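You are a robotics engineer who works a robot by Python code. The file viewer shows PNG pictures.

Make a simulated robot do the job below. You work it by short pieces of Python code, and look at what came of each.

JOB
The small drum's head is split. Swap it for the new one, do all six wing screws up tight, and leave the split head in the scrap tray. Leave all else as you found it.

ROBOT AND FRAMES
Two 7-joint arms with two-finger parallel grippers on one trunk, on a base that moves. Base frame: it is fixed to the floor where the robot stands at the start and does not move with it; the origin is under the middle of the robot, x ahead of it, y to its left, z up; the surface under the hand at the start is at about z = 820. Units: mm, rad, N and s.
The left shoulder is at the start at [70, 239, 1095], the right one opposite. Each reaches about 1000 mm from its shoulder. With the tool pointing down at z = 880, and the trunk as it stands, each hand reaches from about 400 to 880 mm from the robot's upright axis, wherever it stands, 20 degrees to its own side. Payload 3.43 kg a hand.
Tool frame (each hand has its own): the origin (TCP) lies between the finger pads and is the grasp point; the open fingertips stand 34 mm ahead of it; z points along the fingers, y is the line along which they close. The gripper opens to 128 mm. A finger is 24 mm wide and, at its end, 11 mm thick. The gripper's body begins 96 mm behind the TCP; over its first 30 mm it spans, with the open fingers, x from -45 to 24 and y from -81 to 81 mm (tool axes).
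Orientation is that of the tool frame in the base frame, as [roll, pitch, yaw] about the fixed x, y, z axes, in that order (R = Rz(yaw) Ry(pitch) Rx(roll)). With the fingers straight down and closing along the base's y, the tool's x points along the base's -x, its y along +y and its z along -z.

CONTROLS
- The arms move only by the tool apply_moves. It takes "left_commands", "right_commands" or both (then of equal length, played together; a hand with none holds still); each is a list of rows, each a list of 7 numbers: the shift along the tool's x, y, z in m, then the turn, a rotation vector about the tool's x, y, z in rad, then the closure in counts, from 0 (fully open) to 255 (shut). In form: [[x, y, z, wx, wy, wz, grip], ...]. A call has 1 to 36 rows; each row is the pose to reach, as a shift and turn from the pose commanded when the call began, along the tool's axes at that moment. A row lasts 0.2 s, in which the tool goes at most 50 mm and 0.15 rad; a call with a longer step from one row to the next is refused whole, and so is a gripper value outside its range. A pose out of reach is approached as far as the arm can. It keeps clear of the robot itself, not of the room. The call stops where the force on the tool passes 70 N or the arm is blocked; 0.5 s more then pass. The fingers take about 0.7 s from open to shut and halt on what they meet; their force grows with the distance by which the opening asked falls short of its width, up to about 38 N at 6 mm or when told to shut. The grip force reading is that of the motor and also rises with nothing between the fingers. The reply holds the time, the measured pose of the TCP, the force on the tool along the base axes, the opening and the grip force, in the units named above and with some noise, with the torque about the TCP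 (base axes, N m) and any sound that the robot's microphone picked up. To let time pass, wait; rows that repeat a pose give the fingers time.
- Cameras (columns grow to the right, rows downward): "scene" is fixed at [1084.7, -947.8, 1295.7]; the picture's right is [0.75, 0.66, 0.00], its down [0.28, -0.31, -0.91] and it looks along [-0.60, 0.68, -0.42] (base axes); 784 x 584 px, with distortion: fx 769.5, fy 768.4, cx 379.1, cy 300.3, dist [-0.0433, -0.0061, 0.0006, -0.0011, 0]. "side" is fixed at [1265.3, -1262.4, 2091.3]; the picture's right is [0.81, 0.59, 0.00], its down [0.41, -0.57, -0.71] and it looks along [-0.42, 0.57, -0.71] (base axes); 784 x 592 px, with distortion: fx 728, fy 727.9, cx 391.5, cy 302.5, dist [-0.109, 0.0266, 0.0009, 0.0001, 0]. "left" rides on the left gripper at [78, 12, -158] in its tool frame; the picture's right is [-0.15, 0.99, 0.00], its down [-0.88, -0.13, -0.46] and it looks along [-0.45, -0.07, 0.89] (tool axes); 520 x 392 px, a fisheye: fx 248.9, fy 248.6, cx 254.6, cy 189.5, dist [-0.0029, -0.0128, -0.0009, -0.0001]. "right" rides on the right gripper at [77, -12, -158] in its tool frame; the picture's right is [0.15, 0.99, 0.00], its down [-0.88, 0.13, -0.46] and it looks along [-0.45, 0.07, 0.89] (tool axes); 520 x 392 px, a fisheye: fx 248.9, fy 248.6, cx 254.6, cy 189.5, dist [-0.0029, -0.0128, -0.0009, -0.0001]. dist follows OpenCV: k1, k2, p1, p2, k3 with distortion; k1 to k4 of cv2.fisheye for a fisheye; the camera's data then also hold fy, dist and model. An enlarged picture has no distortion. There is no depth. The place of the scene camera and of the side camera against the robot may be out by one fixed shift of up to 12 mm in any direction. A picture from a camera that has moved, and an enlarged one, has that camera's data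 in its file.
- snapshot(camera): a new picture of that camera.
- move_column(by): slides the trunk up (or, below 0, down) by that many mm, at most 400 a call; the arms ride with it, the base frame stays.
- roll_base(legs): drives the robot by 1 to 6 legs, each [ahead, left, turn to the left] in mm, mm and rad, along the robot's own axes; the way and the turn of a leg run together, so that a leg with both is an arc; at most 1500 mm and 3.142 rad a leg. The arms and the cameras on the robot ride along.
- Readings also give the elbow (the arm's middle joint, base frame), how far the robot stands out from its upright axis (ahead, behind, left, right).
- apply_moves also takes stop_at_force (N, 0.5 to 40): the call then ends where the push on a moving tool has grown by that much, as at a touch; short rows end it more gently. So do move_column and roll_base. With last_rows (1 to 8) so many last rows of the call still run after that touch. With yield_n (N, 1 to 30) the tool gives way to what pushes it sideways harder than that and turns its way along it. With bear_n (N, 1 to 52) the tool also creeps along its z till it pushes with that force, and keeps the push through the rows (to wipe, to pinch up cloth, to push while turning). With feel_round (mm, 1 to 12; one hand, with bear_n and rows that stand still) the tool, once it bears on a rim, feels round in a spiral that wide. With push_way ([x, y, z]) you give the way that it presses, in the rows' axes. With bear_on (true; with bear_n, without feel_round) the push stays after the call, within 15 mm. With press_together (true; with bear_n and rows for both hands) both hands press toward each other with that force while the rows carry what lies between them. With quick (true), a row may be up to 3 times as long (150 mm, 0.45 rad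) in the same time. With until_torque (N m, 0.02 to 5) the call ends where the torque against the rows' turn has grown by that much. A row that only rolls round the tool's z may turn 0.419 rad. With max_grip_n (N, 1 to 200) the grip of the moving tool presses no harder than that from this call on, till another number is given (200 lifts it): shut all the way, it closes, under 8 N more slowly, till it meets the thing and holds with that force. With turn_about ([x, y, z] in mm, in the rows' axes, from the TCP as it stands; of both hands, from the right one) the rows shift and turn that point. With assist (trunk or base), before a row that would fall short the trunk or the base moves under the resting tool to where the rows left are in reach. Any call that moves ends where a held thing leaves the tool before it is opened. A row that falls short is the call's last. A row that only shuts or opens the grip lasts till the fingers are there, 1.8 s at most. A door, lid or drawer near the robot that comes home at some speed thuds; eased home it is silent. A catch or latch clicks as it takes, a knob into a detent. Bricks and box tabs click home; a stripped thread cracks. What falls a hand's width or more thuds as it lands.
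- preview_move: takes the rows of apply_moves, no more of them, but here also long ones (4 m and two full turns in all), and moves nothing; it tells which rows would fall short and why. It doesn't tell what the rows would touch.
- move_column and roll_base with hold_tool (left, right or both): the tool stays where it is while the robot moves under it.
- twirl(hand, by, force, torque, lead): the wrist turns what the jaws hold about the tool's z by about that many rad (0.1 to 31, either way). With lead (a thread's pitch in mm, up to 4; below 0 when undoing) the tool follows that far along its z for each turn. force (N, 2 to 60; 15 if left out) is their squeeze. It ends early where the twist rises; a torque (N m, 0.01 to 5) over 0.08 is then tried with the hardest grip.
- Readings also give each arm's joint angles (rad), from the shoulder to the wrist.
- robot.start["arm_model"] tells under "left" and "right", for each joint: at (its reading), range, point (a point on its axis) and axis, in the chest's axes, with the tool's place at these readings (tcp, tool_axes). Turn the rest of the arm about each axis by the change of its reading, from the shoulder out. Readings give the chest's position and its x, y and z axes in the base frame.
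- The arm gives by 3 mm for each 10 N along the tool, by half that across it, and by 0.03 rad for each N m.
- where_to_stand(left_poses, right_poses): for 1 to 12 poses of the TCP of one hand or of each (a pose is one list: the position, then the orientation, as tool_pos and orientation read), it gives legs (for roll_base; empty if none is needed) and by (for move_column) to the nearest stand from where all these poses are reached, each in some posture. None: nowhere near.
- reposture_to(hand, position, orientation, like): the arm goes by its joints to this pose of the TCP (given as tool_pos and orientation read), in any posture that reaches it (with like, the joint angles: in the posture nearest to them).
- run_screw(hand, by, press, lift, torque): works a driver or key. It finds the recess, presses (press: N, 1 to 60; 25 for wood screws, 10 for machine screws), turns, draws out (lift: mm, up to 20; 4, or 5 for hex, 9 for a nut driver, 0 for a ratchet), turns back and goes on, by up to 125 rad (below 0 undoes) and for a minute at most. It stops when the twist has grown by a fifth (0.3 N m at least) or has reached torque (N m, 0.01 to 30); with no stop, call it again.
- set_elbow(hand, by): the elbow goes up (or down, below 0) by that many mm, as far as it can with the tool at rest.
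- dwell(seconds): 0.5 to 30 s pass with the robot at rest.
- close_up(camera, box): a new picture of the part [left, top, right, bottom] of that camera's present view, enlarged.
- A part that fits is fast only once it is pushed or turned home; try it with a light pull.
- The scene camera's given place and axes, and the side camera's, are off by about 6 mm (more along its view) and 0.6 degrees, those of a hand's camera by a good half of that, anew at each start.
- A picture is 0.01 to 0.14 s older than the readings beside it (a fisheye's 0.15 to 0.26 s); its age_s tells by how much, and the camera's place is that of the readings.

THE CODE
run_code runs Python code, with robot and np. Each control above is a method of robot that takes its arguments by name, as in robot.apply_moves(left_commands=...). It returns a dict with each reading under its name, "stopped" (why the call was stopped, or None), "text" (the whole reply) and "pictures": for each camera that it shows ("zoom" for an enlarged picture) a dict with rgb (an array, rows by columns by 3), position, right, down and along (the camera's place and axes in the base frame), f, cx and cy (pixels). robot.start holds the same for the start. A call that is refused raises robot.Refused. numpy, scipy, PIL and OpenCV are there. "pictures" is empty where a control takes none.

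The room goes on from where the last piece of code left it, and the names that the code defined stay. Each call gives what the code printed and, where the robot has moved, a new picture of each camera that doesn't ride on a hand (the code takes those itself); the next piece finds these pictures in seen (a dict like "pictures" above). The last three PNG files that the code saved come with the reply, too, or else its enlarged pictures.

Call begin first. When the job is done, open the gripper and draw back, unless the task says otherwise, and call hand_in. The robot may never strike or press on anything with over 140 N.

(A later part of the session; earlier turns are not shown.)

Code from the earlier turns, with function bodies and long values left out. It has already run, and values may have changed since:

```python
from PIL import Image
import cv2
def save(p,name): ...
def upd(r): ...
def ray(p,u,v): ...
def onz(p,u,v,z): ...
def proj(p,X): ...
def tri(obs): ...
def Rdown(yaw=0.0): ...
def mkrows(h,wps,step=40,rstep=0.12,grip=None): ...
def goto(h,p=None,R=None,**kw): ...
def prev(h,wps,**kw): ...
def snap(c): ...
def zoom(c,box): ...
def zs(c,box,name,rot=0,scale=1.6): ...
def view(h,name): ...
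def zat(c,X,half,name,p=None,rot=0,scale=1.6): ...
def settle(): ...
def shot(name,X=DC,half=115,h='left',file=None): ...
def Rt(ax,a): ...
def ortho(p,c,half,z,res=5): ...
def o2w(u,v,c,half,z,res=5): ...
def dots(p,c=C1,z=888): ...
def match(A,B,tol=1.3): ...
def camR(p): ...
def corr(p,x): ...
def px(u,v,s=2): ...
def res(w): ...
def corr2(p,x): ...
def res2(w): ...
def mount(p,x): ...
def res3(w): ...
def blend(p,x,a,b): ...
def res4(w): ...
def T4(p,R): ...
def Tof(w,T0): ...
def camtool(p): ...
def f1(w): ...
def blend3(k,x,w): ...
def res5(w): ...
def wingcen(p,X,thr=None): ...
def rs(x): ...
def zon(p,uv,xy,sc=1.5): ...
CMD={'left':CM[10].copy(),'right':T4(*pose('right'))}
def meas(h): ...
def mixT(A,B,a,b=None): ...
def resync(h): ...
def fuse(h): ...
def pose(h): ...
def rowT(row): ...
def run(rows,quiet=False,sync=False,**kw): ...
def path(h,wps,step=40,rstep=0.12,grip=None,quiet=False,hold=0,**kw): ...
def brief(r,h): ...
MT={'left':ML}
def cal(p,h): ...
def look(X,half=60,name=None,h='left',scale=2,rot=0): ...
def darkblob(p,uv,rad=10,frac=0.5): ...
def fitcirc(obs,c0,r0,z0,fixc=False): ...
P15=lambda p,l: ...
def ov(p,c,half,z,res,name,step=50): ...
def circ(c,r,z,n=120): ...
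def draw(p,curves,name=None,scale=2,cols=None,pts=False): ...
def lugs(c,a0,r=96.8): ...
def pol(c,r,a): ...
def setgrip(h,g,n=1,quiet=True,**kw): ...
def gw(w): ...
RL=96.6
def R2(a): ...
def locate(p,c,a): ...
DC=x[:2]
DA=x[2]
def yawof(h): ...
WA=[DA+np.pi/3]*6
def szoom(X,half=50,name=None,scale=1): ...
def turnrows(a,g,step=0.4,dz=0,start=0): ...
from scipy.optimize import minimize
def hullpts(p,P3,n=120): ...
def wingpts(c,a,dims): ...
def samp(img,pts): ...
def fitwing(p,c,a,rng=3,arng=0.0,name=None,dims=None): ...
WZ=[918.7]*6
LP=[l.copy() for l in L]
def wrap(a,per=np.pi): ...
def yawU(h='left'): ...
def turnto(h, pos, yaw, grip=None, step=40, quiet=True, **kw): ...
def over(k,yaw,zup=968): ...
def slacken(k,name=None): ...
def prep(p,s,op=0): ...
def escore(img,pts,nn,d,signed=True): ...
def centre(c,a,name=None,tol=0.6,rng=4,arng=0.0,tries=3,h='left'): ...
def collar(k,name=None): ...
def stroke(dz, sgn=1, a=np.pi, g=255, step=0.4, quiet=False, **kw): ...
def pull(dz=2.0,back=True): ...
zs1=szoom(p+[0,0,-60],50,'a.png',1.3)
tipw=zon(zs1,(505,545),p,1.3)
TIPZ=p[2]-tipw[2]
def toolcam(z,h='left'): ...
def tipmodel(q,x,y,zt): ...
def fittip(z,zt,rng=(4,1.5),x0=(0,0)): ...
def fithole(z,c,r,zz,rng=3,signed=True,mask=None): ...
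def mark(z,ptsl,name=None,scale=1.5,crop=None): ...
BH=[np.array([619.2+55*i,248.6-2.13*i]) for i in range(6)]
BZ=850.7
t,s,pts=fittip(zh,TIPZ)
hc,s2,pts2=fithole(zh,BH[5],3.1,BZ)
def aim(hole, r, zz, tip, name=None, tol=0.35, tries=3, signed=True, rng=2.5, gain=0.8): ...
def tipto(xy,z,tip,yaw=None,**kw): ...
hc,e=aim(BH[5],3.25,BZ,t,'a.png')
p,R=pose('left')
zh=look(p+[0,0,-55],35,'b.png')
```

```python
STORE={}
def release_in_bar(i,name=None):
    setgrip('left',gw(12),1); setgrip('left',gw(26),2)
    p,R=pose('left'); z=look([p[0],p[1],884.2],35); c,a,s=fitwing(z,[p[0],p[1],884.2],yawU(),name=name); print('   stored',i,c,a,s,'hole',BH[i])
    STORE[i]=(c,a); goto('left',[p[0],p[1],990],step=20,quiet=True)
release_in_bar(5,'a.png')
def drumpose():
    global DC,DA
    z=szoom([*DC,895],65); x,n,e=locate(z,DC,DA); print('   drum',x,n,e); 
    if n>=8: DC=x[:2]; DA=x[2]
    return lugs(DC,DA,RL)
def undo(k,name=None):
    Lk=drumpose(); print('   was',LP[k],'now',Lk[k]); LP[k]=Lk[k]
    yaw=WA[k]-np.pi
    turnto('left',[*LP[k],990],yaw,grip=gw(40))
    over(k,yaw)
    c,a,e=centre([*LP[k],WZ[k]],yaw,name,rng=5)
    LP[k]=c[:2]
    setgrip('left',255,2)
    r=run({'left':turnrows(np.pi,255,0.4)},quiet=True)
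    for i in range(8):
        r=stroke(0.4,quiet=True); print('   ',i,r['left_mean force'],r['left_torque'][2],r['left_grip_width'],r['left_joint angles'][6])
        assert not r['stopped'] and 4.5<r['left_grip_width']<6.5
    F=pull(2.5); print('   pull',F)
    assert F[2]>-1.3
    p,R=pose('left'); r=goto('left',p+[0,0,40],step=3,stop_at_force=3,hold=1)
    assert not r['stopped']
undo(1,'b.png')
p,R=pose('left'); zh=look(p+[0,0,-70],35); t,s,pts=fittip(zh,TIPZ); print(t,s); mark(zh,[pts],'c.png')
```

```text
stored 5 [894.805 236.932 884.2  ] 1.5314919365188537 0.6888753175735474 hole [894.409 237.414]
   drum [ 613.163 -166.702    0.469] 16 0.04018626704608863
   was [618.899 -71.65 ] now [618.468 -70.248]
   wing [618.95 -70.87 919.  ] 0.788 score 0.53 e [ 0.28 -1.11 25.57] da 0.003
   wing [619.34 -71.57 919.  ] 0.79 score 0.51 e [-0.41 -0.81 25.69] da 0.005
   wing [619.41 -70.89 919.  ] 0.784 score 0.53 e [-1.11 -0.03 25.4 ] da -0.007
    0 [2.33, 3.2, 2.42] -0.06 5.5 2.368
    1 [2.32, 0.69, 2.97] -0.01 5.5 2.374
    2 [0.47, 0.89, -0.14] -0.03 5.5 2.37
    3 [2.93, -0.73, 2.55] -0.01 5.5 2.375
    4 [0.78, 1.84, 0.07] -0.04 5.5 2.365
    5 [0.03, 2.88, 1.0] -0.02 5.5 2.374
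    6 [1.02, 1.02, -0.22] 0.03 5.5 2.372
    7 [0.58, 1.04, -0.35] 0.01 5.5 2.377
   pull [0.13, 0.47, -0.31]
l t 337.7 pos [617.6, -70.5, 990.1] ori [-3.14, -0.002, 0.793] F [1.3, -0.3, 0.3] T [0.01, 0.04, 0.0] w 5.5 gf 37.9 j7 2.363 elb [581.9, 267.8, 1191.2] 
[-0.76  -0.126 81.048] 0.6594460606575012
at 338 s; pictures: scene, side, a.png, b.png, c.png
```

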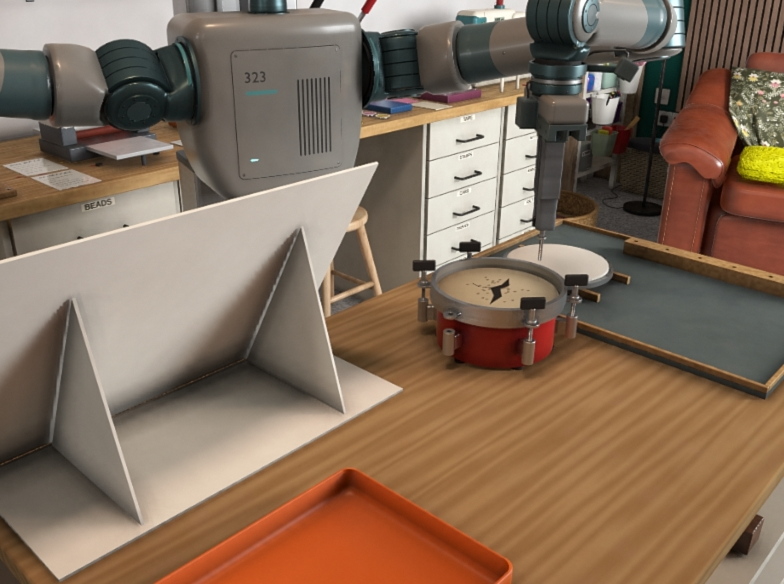

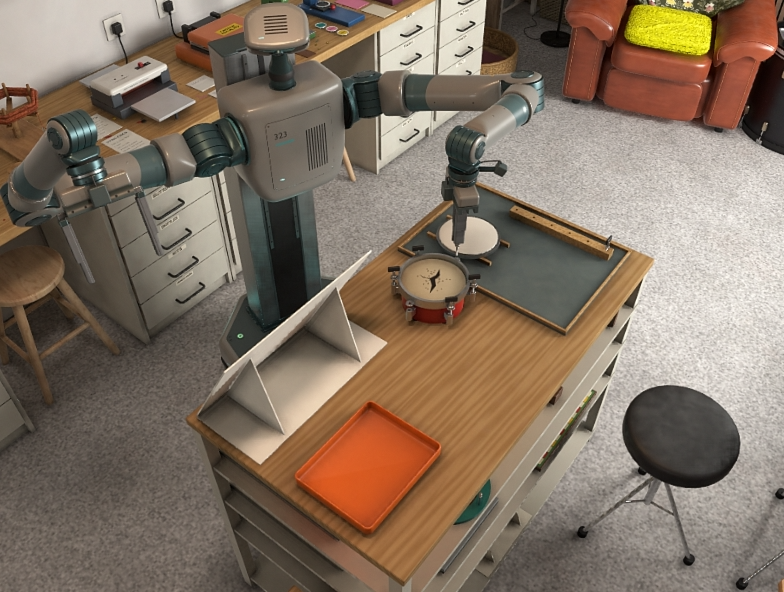

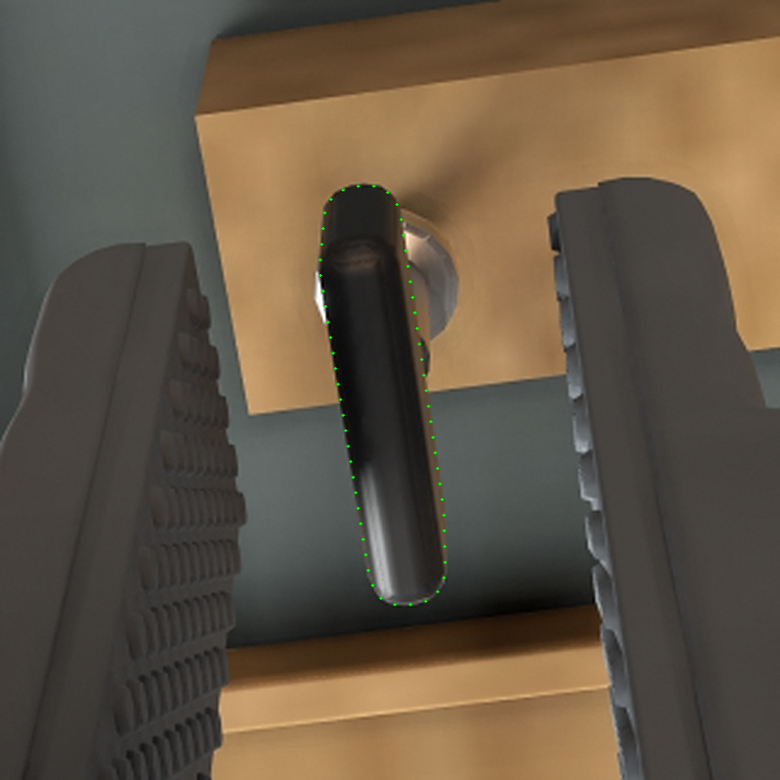

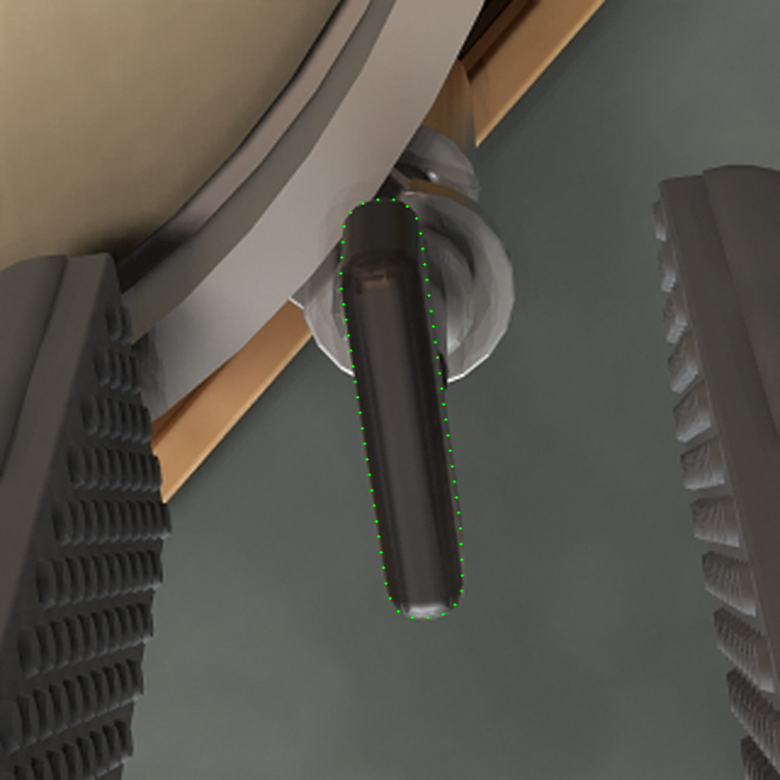

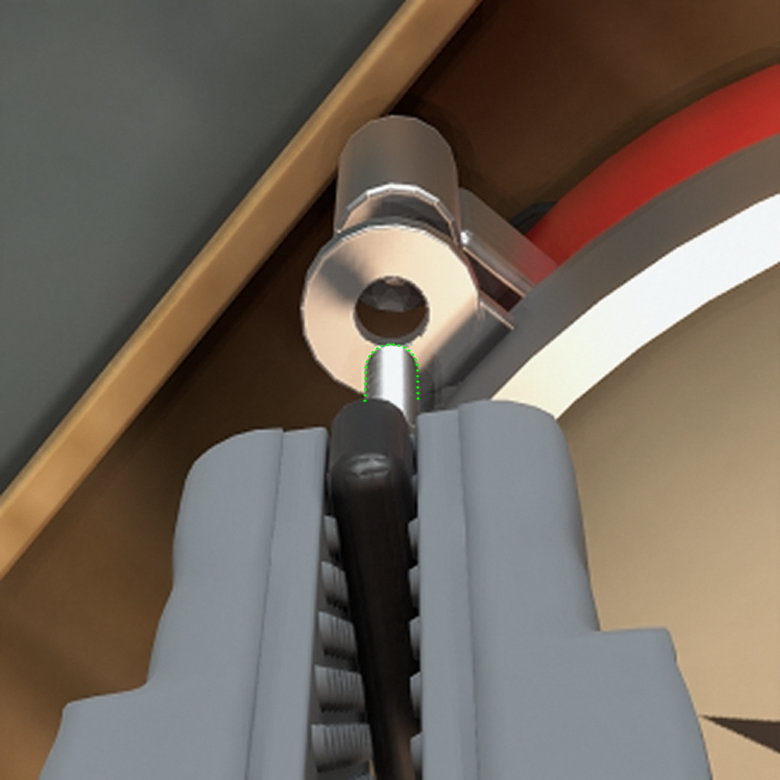

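```python
def store(i,name=None):
    p,R=pose('left'); turnto('left',[p[0],p[1],1020],yawU(),step=20)
    turnto('left',[*BH[i],1010],1.53)
    goto('left',[*BH[i],BZ+TIPZ+20],step=15,hold=1,quiet=True)
    p,R=pose('left'); z=look(p+[0,0,-80],35)
    t,s,pts=fittip(z,TIPZ); hc,s2,pts2=fithole(z,BH[i],3.25,BZ); print('   tip',t,s,'hole',hc,s2); assert s>0.4 and s2>0.5
    BH[i]=hc[:2]
    for attempt in range(3):
        tipto(BH[i],BZ+4,t,step=6,hold=1,quiet=True)
        hc,e=aim(BH[i],3.25,BZ,t)
        p,R=pose('left'); r=goto('left',p+[0,0,-34],step=1.5,stop_at_force=3,quiet=True)
        zt=pose('left')[0][2]-TIPZ; print('   tip z',zt)
        if zt<831: break
        p,R=pose('left'); goto('left',[p[0],p[1],BZ+4+TIPZ],step=3,quiet=True)
    assert zt<831
    release_in_bar(i,name)
store(4,'a.png')
undo(5); store(3,'b.png')
```

```text
tip [-0.912  0.009 81.048] 0.7923393249511719 hole [838.598 239.932 850.7  ] 0.9002072215080261
   aim [838.87 239.5  850.7 ] score 0.93 e [ 0.39 -0.76 -3.63]
   aim [838.91 240.06 850.7 ] score 0.92 e [ 0.22  0.14 -3.39]
l t 351.3 pos [838.0, 238.7, 908.8] ori [3.141, 0.0, -1.612] F [-0.7, 0.3, -0.4] T [0.07, 0.01, 0.05] w 5.5 gf 37.4 j7 -1.04 elb [538.5, 392.0, 1116.6] STOP:stopped in row 21 (left hand): the force on the tool changed by as much as was asked; the commanded pose now lies on the row's line, as far along as the tool got
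    stopped in row 21 (left hand): the force on the tool changed by as much as was asked; the commanded pose now lies on the row's line, as far along as the tool got
   tip z 827.7516970768283
   stored 4 [840.226 242.07  884.2  ] 1.5488123404859728 0.4690258800983429 hole [838.598 239.932]
   drum [ 613.002 -166.44     0.473] 16 0.04096647719465629
   was [ 697.9 -223.5] now [ 694.107 -218.914]
   wing [ 693.68 -218.94  919.  ] 0.788 score 0.72 e [ 1.12  0.65 26.44] da 0.019
   wing [ 693.98 -218.6   919.  ] 0.792 score 0.73 e [-0.12 -0.19 26.34] da 0.011
    0 [2.36, 0.62, -0.02] -0.03 5.6 2.183
    1 [2.21, -1.71, 3.04] -0.04 5.6 2.192
    2 [0.14, -0.79, -0.08] -0.06 5.6 2.18
    3 [2.45, -0.07, 0.14] -0.01 5.6 2.183
    4 [-0.65, -2.2, 0.11] 0.01 5.6 2.182
    5 [1.97, 0.1, 0.8] -0.02 5.6 2.182
    6 [2.37, -0.45, 0.07] 0.01 5.6 2.185
    7 [1.89, -1.03, -0.07] 0.02 5.6 2.182
   pull [0.92, -0.06, -0.4]
l t 414.4 pos [693.7, -219.0, 990.0] ori [-3.138, 0.002, 0.78] F [-0.4, -0.4, -0.2] T [0.0, -0.03, -0.03] w 5.6 gf 38.1 j7 2.171 elb [597.8, 109.0, 1170.7] 
   tip [-0.735 -0.025 81.048] 0.8014224171638489 hole [784.798 242.7   850.7  ] 0.9186723232269287
   aim [785.43 242.09 850.7 ] score 0.91 e [ 1.1   0.28 -3.65]
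   aim [785.41 242.83 850.7 ] score 0.91 e [ 0.17  0.63 -3.41]
   aim [784.61 242.08 850.7 ] score 0.92 e [-0.98 -0.71 -3.32]
l t 428.7 pos [785.5, 241.6, 909.1] ori [3.138, -0.001, -1.605] F [0.3, 0.1, 0.1] T [-0.01, -0.04, -0.03] w 5.6 gf 38.2 j7 -0.908 elb [506.1, 433.4, 1116.9] STOP:stopped in row 20 (left hand): the force on the tool changed by as much as was asked; the commanded pose now lies on the row's line, as far along as the tool got
    stopped in row 20 (left hand): the force on the tool changed by as much as was asked; the commanded pose now lies on the row's line, as far along as the tool got
   tip z 828.0516970768284
   stored 3 [782.558 238.905 884.2  ] 1.522751327734511 0.6400251984596252 hole [784.798 242.7  ]
at 432 s; pictures: scene, side, a.png, b.png
```

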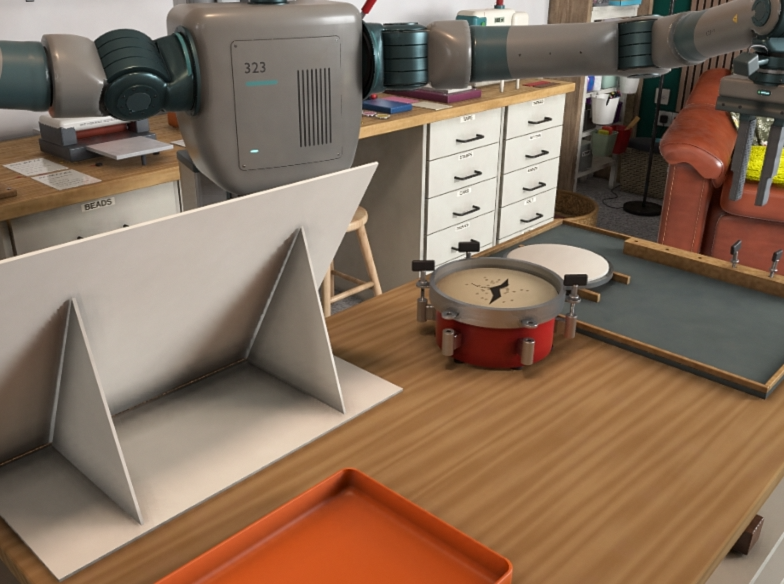

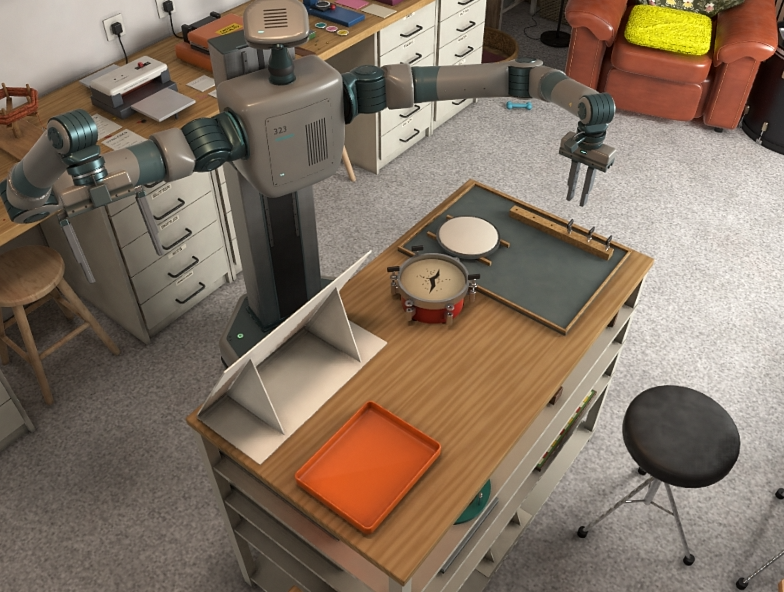

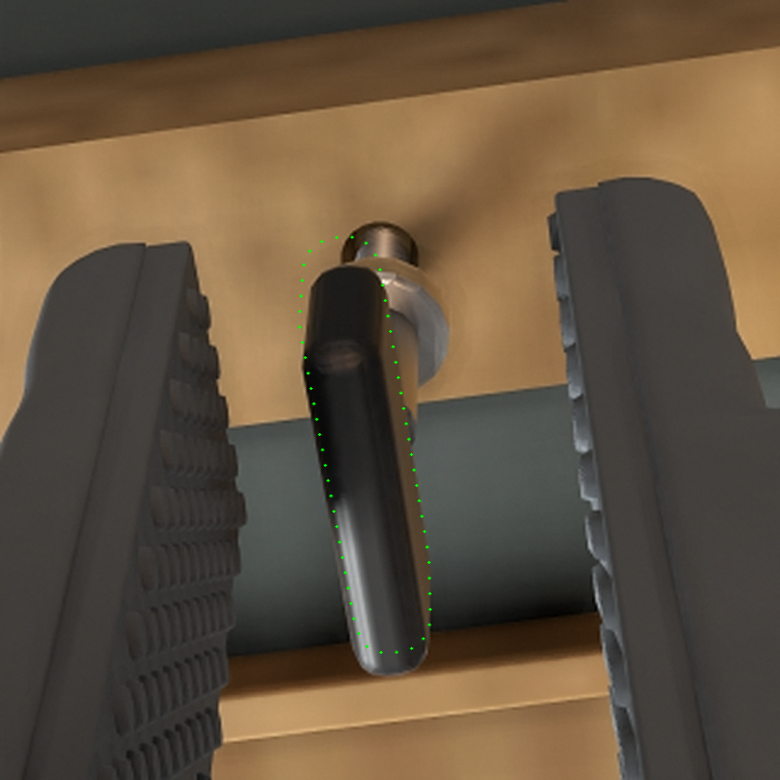

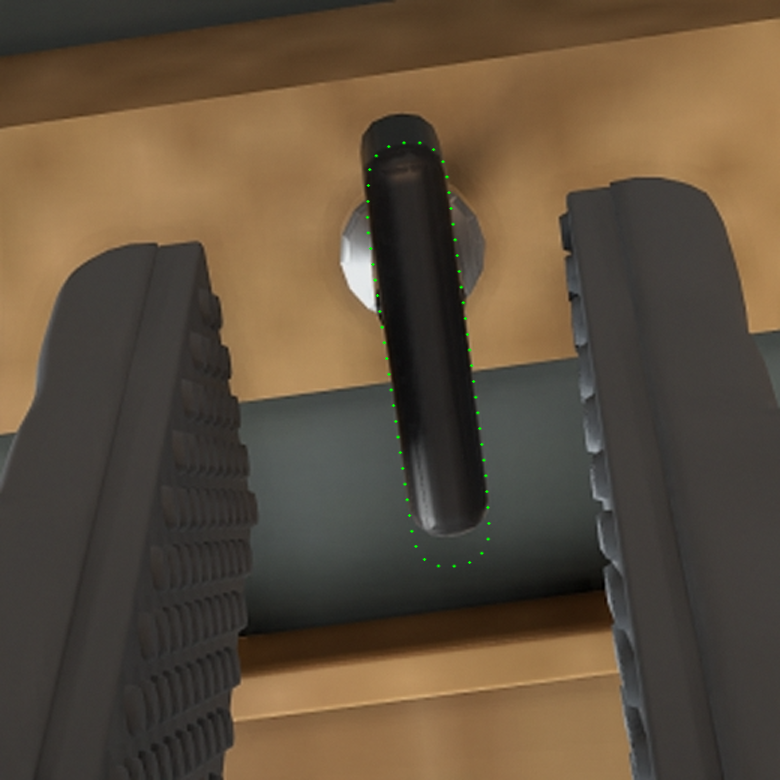

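```python
def brief(r,h):
    print(h[0],'t',r['clock'],'pos',r[h+'_tool_pos'],'ori',r[h+'_orientation'],'F',r.get(h+'_mean force',r[h+'_contact_force']),'T',r[h+'_torque'],'w',r[h+'_grip_width'],'gf',r[h+'_gripper_force'],'j7',r[h+'_joint angles'][6],'elb',r[h+'_elbow'],'STOP:'+str(r['stopped'])[:90] if r['stopped'] else '')
    extra=[l for l in r['text'].split('\n') if not any(l.startswith(k) for k in ['clock','left_','right_','trunk travel','robot x','stands out','chest ','left joints allow','right joints allow','stopped in'])]
    if extra: print('   ',' | '.join(extra))
undo(2); store(2,'a.png')
undo(0); store(1,'b.png')
```

```text
drum [ 612.481 -167.424    0.476] 16 0.04328107901215983
   was [ 536.945 -116.82 ] now [ 531.235 -115.167]
   wing [ 531.11 -115.86  919.  ] 0.777 score 0.69 e [ 1.01 -0.34 25.88] da 0.018
   wing [ 531.74 -116.28  919.  ] 0.781 score 0.66 e [-0.14 -0.84 25.64] da 0.012
   wing [ 532.03 -116.15  919.  ] 0.781 score 0.67 e [-0.54 -0.04 26.02] da 0.003
    0 [1.68, 0.31, 2.39] -0.04 5.3 2.655
    1 [1.24, 1.02, 2.66] -0.09 5.3 2.658
    2 [0.16, 0.47, 0.2] -0.04 5.3 2.662
    3 [-2.19, -0.28, -0.22] -0.04 5.3 2.653
    4 [0.85, 1.36, -0.42] -0.02 5.3 2.651
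    5 [0.83, 0.71, -0.09] -0.02 5.3 2.649
    6 [0.15, 0.15, 2.0] 0.01 5.3 2.648
    7 [0.4, -1.18, 0.06] -0.01 5.3 2.653
   pull [-0.05, 0.03, 0.12]
l t 491.2 pos [530.5, -116.7, 992.4] ori [3.137, 0.004, 0.782] F [0.3, 0.2, 0.0] T [-0.01, 0.02, 0.02] w 5.3 gf 38.6 j7 2.639 elb [593.9, 216.0, 1189.1] 
   tip [ 0.076 -0.176 81.048] 0.7999885678291321 hole [729.966 243.011 850.7  ] 0.9235750436782837
   aim [729.97 243.9  850.7 ] score 0.91 e [ 0.78  1.05 -4.11]
   aim [729.65 245.73 850.7 ] score 0.87 e [-0.34  1.81 -3.87]
   aim [728.82 245.03 850.7 ] score 0.92 e [-0.92  0.29 -3.61]
l t 505.9 pos [729.5, 246.2, 909.3] ori [3.139, 0.001, -1.609] F [0.5, -0.2, -0.4] T [0.0, -0.01, 0.01] w 5.3 gf 38.4 j7 -0.792 elb [475.0, 467.5, 1101.9] STOP:stopped in row 20 (left hand): the force on the tool changed by as much as was asked; the 
   tip z 828.2516970768283
   stored 2 [729.948 245.601 884.2  ] 1.5407117447864902 0.6490077972412109 hole [729.966 243.011]
   drum [ 612.095 -167.259    0.478] 16 0.04139794099615024
   was [ 700.515 -125.595] now [ 697.886 -122.859]
   wing [ 698.33 -122.22  919.  ] 0.771 score 0.71 e [-0.86  0.23 25.77] da 0.02
   wing [ 697.49 -122.05  919.  ] 0.773 score 0.69 e [ 0.05  0.77 25.83] da 0.005
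   wing [ 698.35 -122.1   919.  ] 0.771 score 0.7 e [-0.45 -0.49 25.87] da -0.003
    0 [0.82, 1.7, -0.06] -0.01 5.5 2.162
    1 [1.94, 3.12, 1.71] -0.03 5.5 2.169
    2 [2.0, 2.41, 0.67] -0.04 5.5 2.166
    3 [2.8, 2.27, 1.6] -0.02 5.5 2.164
    4 [4.18, 3.12, 2.64] -0.04 4.6 2.164
    5 [3.02, 1.33, 2.25] -0.03 4.6 2.164
    6 [1.35, 3.01, 0.12] 0.02 5.3 2.175
    7 [1.87, 1.54, 3.18] -0.02 4.9 2.171
   pull [3.43, 2.04, -0.92]
l t 571.9 pos [696.9, -122.0, 991.3] ori [3.135, 0.0, 0.776] F [0.6, -0.2, 0.2] T [-0.01, 0.0, 0.03] w 4.9 gf 37.8 j7 2.157 elb [601.0, 198.5, 1158.3] 
   tip [-1.259  0.274 81.048] 0.7695624232292175 hole [674.528 246.365 850.7  ] 0.9156954288482666
   aim [674.91 246.43 850.7 ] score 0.92 e [ 0.03  0.37 -3.92]
   aim [674.36 246.9  850.7 ] score 0.89 e [-0.2  0.8 -4. ]
   aim [674.59 246.49 850.7 ] score 0.92 e [-0.04 -0.43 -3.81]
l t 585.9 pos [673.8, 245.1, 911.1] ori [-3.141, -0.005, -1.611] F [0.2, 0.7, 0.1] T [0.01, -0.01, -0.01] w 4.9 gf 37.8 j7 -0.688 elb [444.5, 495.5, 1106.0] STOP:stopped in row 19 (left hand): the force on the tool changed by as much as was asked; the 
   tip z 830.0516970768284
   stored 1 [673.676 247.683 884.2  ] 1.539710886064178 0.6331731081008911 hole [674.528 246.365]
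at 589 s; pictures: scene, side, a.png, b.png
```

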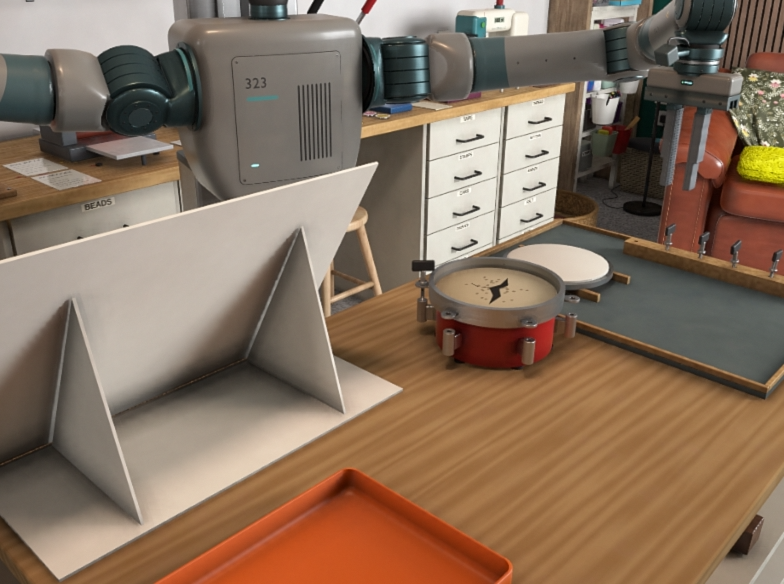

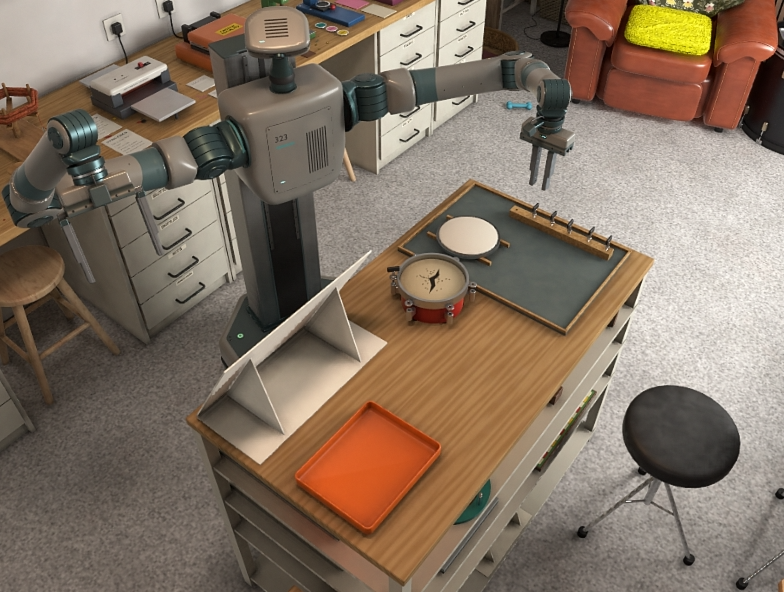

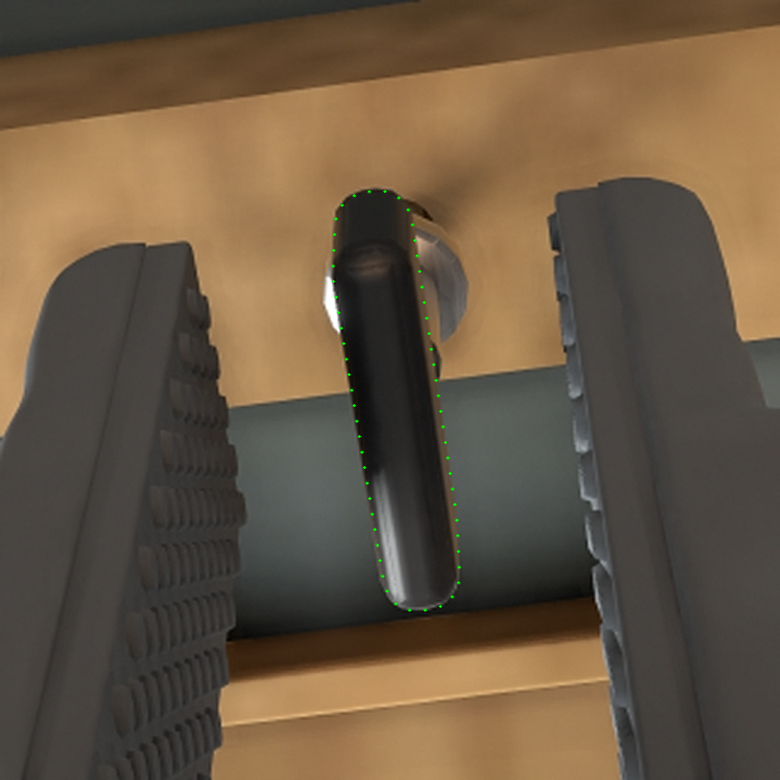

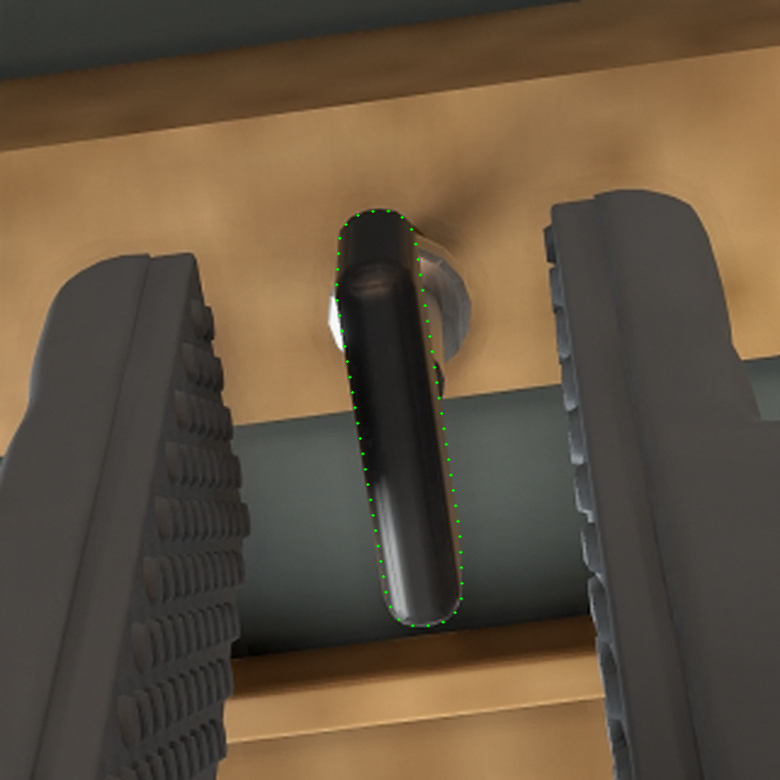

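```python
assert len(STORE)==5
undo(3); store(0,'a.png')
szoom([*DC,885],100,'b.png',1.4)
```

```text
drum [ 611.807 -167.079    0.482] 16 0.042082320582357724
   was [ 529.769 -212.545] now [ 526.211 -211.854]
   wing [ 527.4  -211.47  919.  ] 0.792 score 0.59 e [-1.4  -0.55 25.97] da 0.014
   wing [ 527.95 -211.38  919.  ] 0.793 score 0.59 e [-1.19 -0.25 25.79] da 0.005
   wing [ 527.95 -211.38  919.  ] 0.793 score 0.6 e [ 0.43 -0.16 25.61] da -0.002
    0 [-3.1, -2.82, 1.21] -0.02 5.3 2.662
    1 [-3.6, -3.73, 1.39] -0.04 5.3 2.66
    2 [-4.05, -2.7, 1.55] -0.06 5.3 2.663
    3 [-4.02, -2.04, -0.06] -0.03 5.3 2.667
    4 [-2.06, -0.19, 1.74] 0.0 5.3 2.658
    5 [-1.51, -2.05, 0.29] -0.04 5.3 2.669
    6 [-2.98, -0.3, 0.17] -0.01 5.3 2.667
    7 [-2.3, -0.63, -0.22] -0.01 5.3 2.658
   pull [-1.34, -0.51, -0.35]
l t 651.0 pos [527.6, -210.0, 989.1] ori [-3.137, 0.001, 0.795] F [0.2, 1.1, 0.0] T [-0.01, 0.03, 0.0] w 5.3 gf 38.4 j7 2.641 elb [588.1, 123.8, 1209.0] 
   tip [-0.061  0.001 81.048] 0.779810905456543 hole [618.807 247.968 850.7  ] 0.9324666261672974
   aim [619.91 248.14 850.7 ] score 0.94 e [ 0.39  0.38 -4.63]
   aim [620.04 248.94 850.7 ] score 0.93 e [ 0.2   0.97 -4.74]
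   aim [619.05 248.92 850.7 ] score 0.94 e [-0.59 -0.2  -4.18]
l t 665.4 pos [619.0, 250.1, 909.7] ori [-3.139, -0.003, -1.606] F [0.9, -0.8, -0.3] T [-0.02, -0.01, -0.01] w 5.3 gf 38.5 j7 -0.59 elb [414.4, 517.9, 1095.8] STOP:stopped in row 22 (left hand): the force on the tool changed by as much as was asked; the 
   tip z 828.6516970768284
   stored 0 [617.042 250.732 884.2  ] 1.56012334074744 0.30661678314208984 hole [618.807 247.968]
at 669 s; pictures: scene, side, a.png, b.png
```

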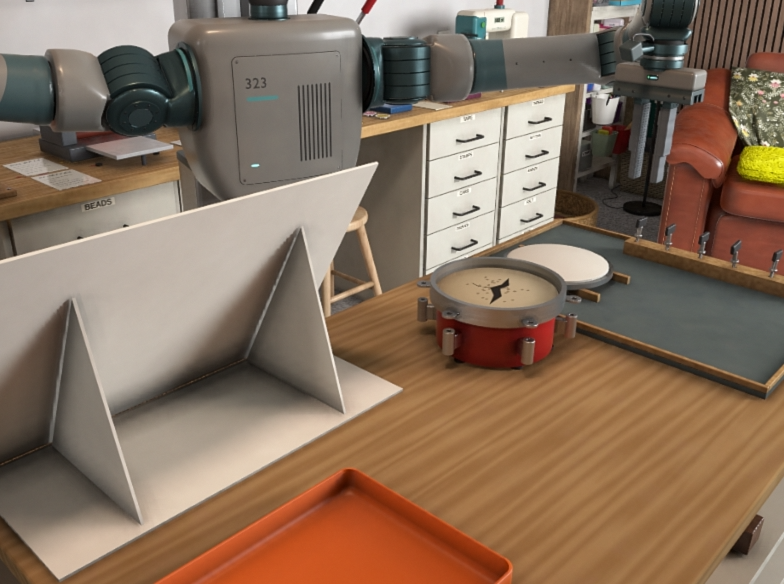

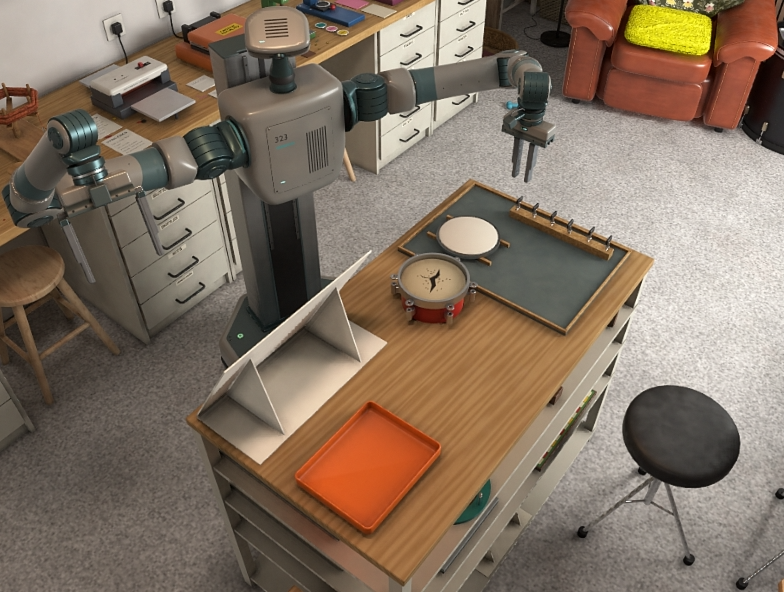

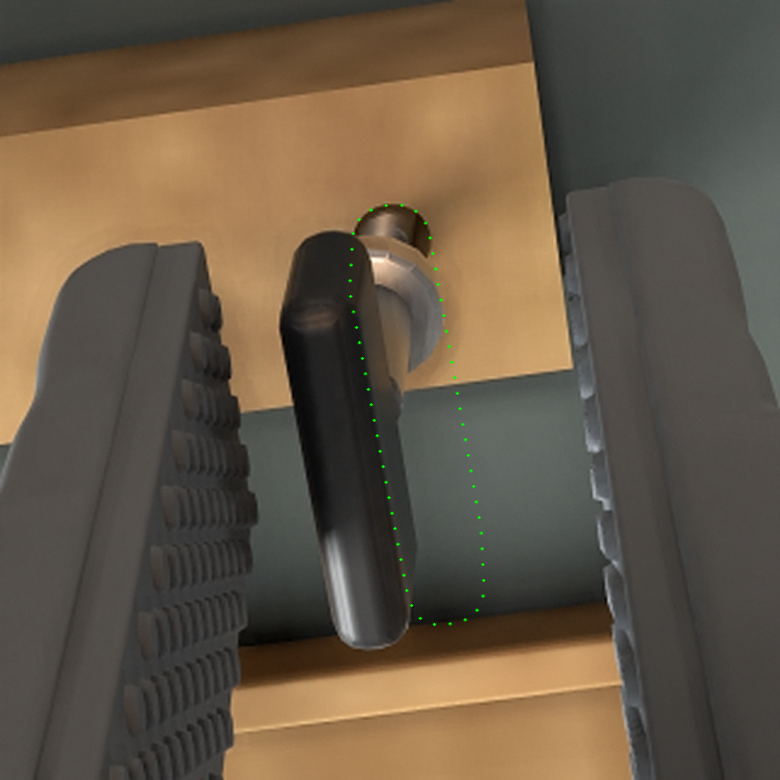

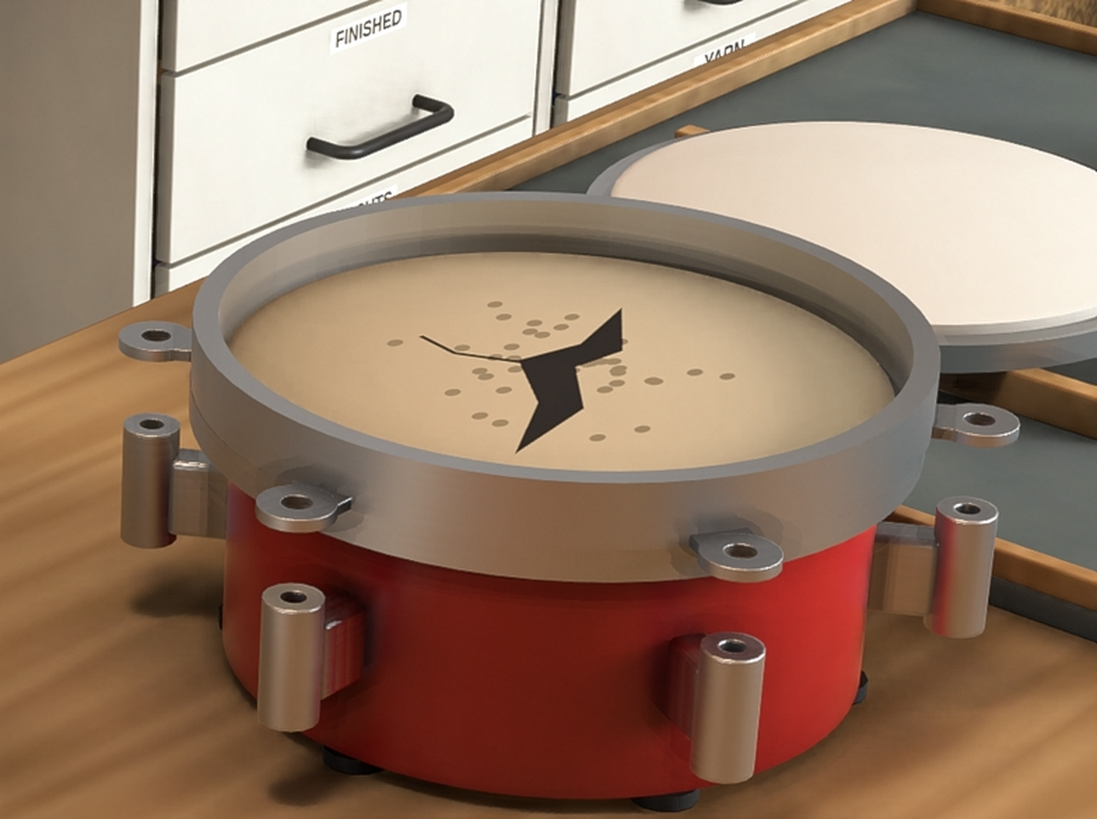

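```python
def fitring(z,c,rs,zz,rng=3,n=180,maskf=None):
    i1=prep(z,1.5); i2=prep(z,0.8); c=np.array(c[:2],float)
    def geo(cc):
        P=[];N=[]
        for r_,z_ in zip(rs,zz):
            a=proj(z,circ(cc,r_,z_,n)); b=proj(z,circ(cc,r_+0.5,z_,n)); t=np.roll(a,-1,0)-np.roll(a,1,0); t[0]=t[-1]=a[1]-a[-2]
            nn=np.stack([t[:,1],-t[:,0]],1); nn/=np.linalg.norm(nn,axis=1)[:,None]; P.append(a);N.append(nn)
        return np.vstack(P),np.vstack(N)
    pts,nn=geo(c); Jx=geo(c+[1,0])[0]-pts; Jy=geo(c+[0,1])[0]-pts; best=(-9,)
    for dx in np.arange(-rng,rng+.01,0.5):
        for dy in np.arange(-rng,rng+.01,0.5):
            s=escore(i1,pts+Jx*dx+Jy*dy,nn,1.5,False)
            if s>best[0]: best=(s,dx,dy)
    w0=np.array(best[1:])
    s=minimize(lambda w:-escore(i2,pts+Jx*w[0]+Jy*w[1],nn,1.0,False),w0,method='Nelder-Mead',options=dict(initial_simplex=np.vstack([w0,w0+0.3*np.eye(2)]),xatol=0.01))
    return c+s.x,-s.fun,pts+Jx*s.x[0]+Jy*s.x[1]
drumpose()
phi=DA+np.pi/6; yawH=phi+np.pi/2
turnto('left',[*(DC+[-50,35]),1010],yawH,grip=0); settle()
z=look([*DC,900],115); hc,s,pts=fitring(z,DC,[86.5,80.3],[906.4,906.4]); print(hc,s)
ears=[fithole(z,l,3.65,893.3,rng=2.5,signed=False) for l in lugs(hc,DA,RL)]
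E=np.array([e[0][:2] for e in ears]); print(E,[round(e[1],2) for e in ears],E.mean(0),np.linalg.norm(E-E.mean(0),axis=1),np.degrees(wrap(np.arctan2(*(E-E.mean(0)).T[::-1])-DA,np.pi/3)))
mark(z,[pts]+[e[2] for e in ears],'a.png',2)
w=pol(hc,83.2,phi)
turnto('left',[*w,960],yawH,grip=gw(20))
r=goto('left',[*w,930.5],step=4,stop_at_force=4,hold=1)
r=setgrip('left',255,3,quiet=False)
HOOP=dict(c=hc.copy(),T=CMD['left'].copy(),phi=phi,yaw=yawH,DC=DC.copy(),DA=DA)
p,R=pose('left'); r=goto('left',p+[0,0,12],step=1.5,hold=3)
szoom([*DC,895],100,'b.png',1.4)
```

```text
drum [ 612.572 -166.129    0.475] 16 0.03986280303531764
[ 612.957 -165.605] 0.756406307220459
[[ 699.406 -121.069]
 [ 618.114  -68.74 ]
 [ 531.936 -113.276]
 [ 526.821 -209.72 ]
 [ 607.933 -263.02 ]
 [ 694.339 -217.936]] [np.float64(0.69), np.float64(0.55), np.float64(0.8), np.float64(0.85), np.float64(0.66), np.float64(0.88)] [ 613.091 -165.627] [97.137 97.017 96.576 96.885 97.53  96.631] [ 0.079 -0.193 -0.05  -0.153 -0.257  0.   ]
l t 675.7 pos [659.8, -97.1, 930.4] ori [-3.137, 0.001, -0.574] F [-0.3, 0.1, 0.9] T [-0.05, 0.0, 0.01] w 20.3 gf 0.0 j7 0.92 elb [597.4, 236.2, 1135.2] 
l t 676.6 pos [659.0, -95.7, 930.3] ori [-3.139, 0.001, -0.574] F [0.2, 0.06, -0.2] T [-0.03, -0.07, 0.0] w 3.9 gf 38.3 j7 0.922 elb [597.4, 236.2, 1135.2] 
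l t 678.9 pos [658.4, -95.7, 942.2] ori [-3.132, 0.003, -0.572] F [-0.13, 0.03, -1.09] T [0.15, -0.07, -0.02] w 3.9 gf 38.5 j7 0.92 elb [594.2, 236.8, 1139.4]
at 679 s; pictures: scene, side, a.png, b.png
```

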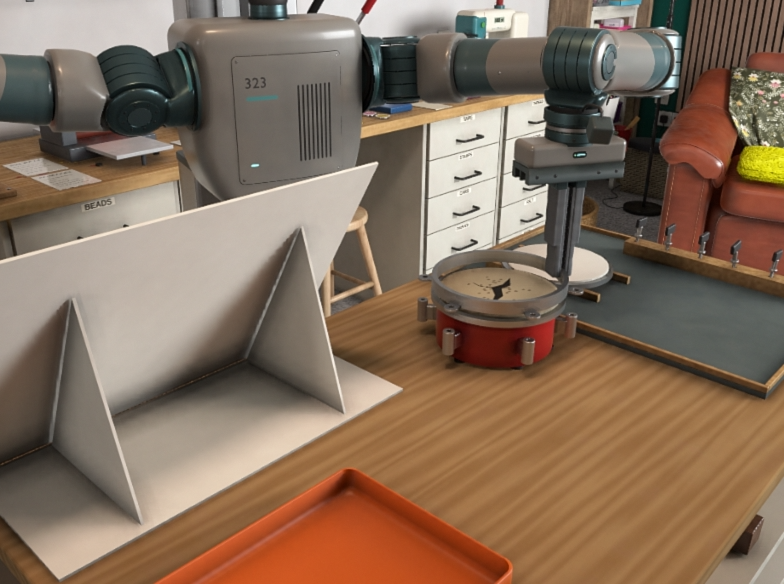

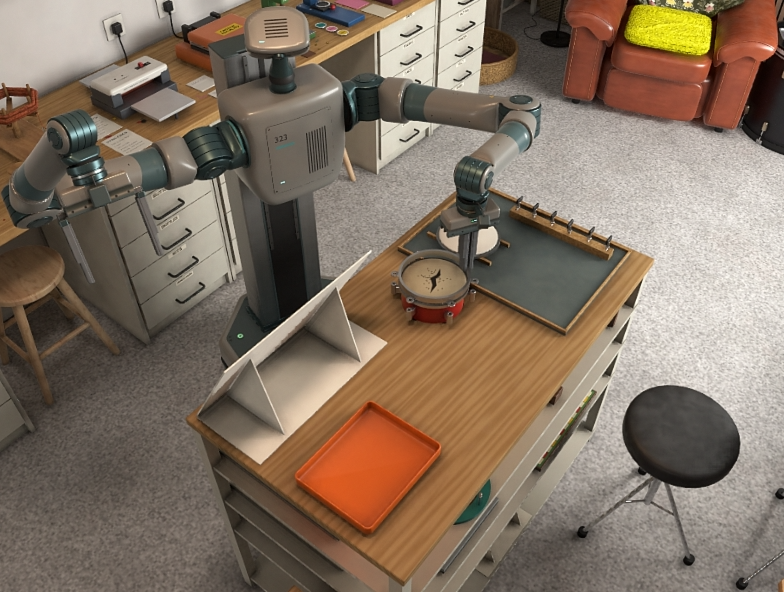

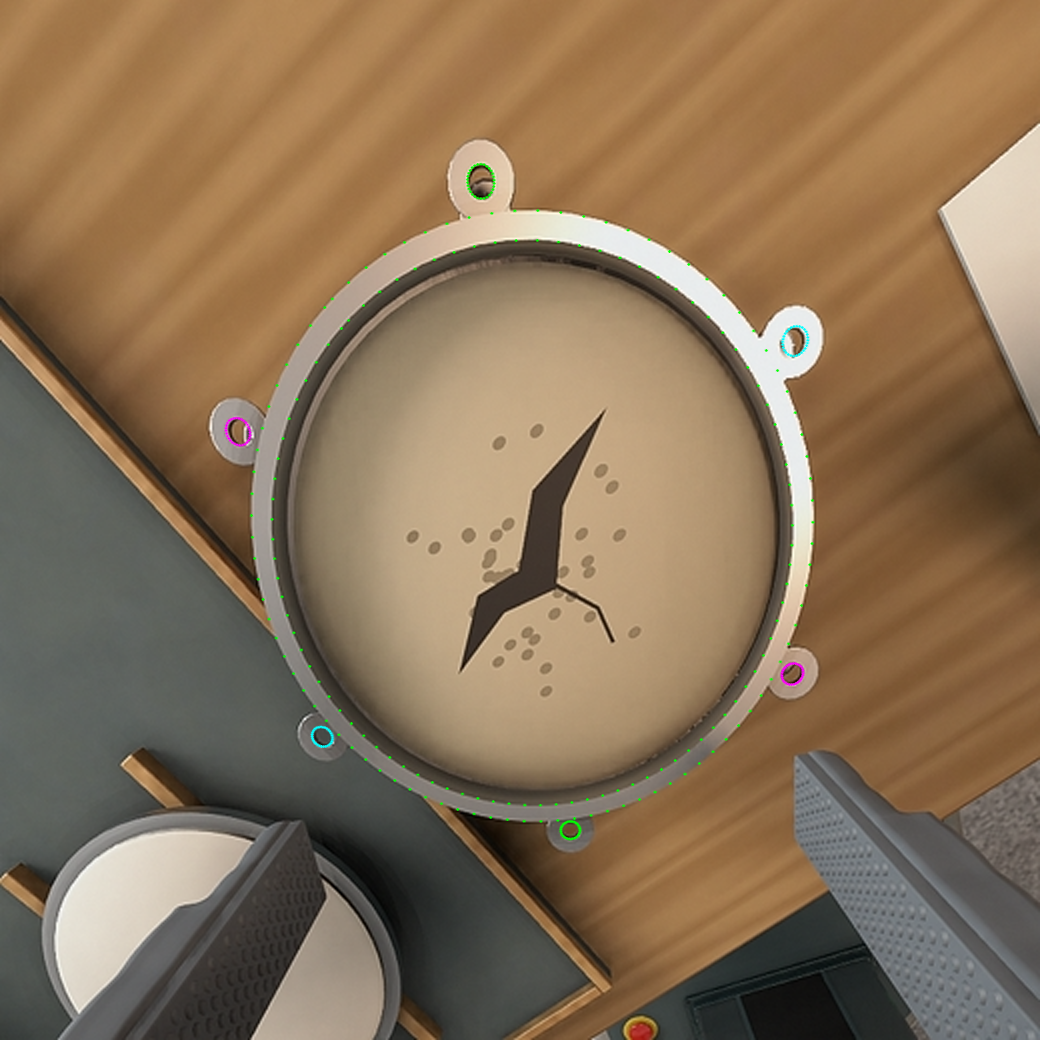

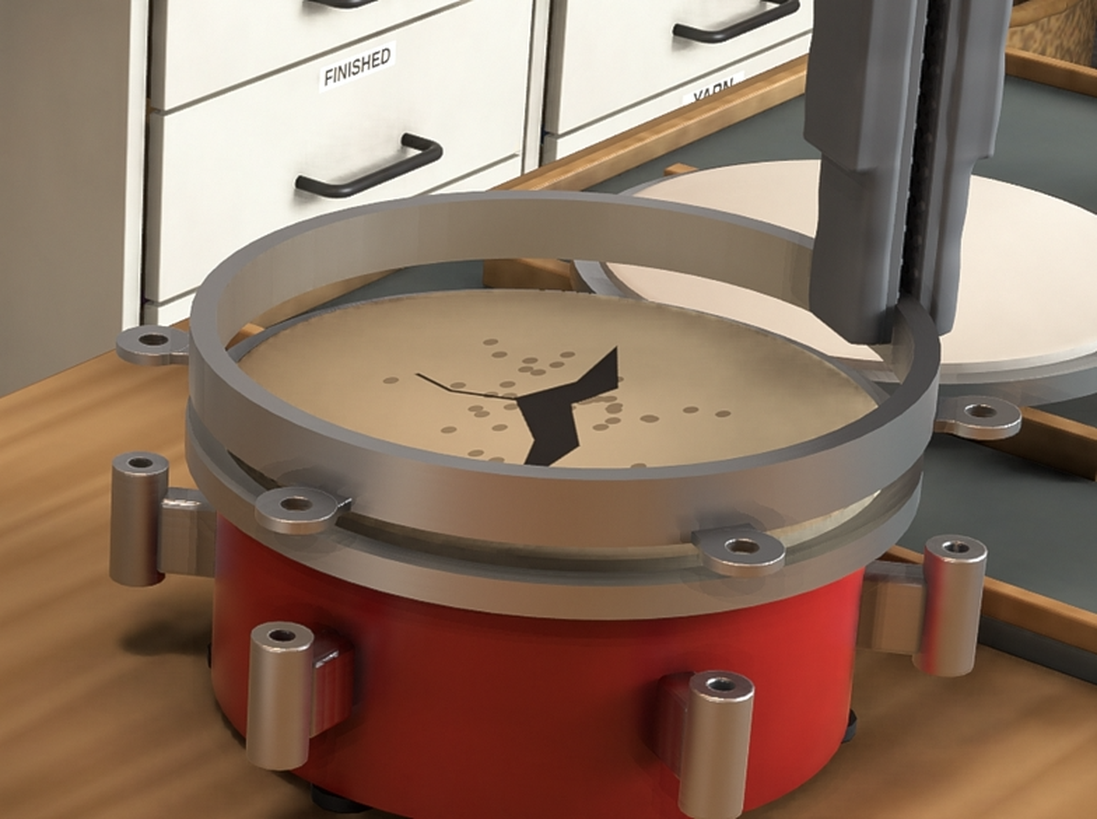

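```python
HM=np.array([792.,72]); w2=pol(HM,83.2,phi)
p,R=pose('left')
path('left',[([p[0],p[1],965],None,6),([*w2,965],None,15)],hold=2)
r=goto('left',[*w2,880],step=8,hold=2)
szoom([*HM,850],90,'a.png',1.2)
r=goto('left',[*w2,864],step=1,stop_at_force=4)
print(pose('left')[0])
szoom([*HM,850],90,'b.png',1.2)
```

```text
l t 684.9 pos [837.4, 143.4, 965.3] ori [-3.14, -0.001, -0.575] F [0.16, 0.04, -1.28] T [0.09, -0.04, 0.01] w 3.9 gf 38.1 j7 0.148 elb [565.0, 339.3, 1143.3] 
l t 687.7 pos [838.3, 141.8, 879.9] ori [-3.138, -0.001, -0.575] F [0.24, -0.05, -1.59] T [0.11, -0.07, 0.0] w 3.9 gf 37.7 j7 0.164 elb [559.8, 345.7, 1099.8] 
Traceback (most recent call last):
  File "code46", line 6, in <module>
    szoom([*HM,850],90,'a.png',1.2)
    ~~~~~^^^^^^^^^^^^^^^^^^^^^^^^^^
  File "code29", line 6, in szoom
    u,v=proj(SC,X)[0]; z=corr(zoom('scene',[round(u-half),round(v-half*0.745),round(u+half),round(v+half*0.745)]),XS)
                              ~~~~^^^^^^^^^^^^^^^^^^^^^^^^^^^^^^^^^^^^^^^^^^^^^^^^^^^^^^^^^^^^^^^^^^^^^^^^^^^^^^^
  File "code4", line 37, in zoom
    return robot.close_up(camera=c,box=[int(b) for b in box])['pictures']['zoom']
           ~~~~~~~~~~~~~~^^^^^^^^^^^^^^^^^^^^^^^^^^^^^^^^^^^^
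Refused: 787 is not a number from 0 to 784
at 688 s; pictures: scene, side
```

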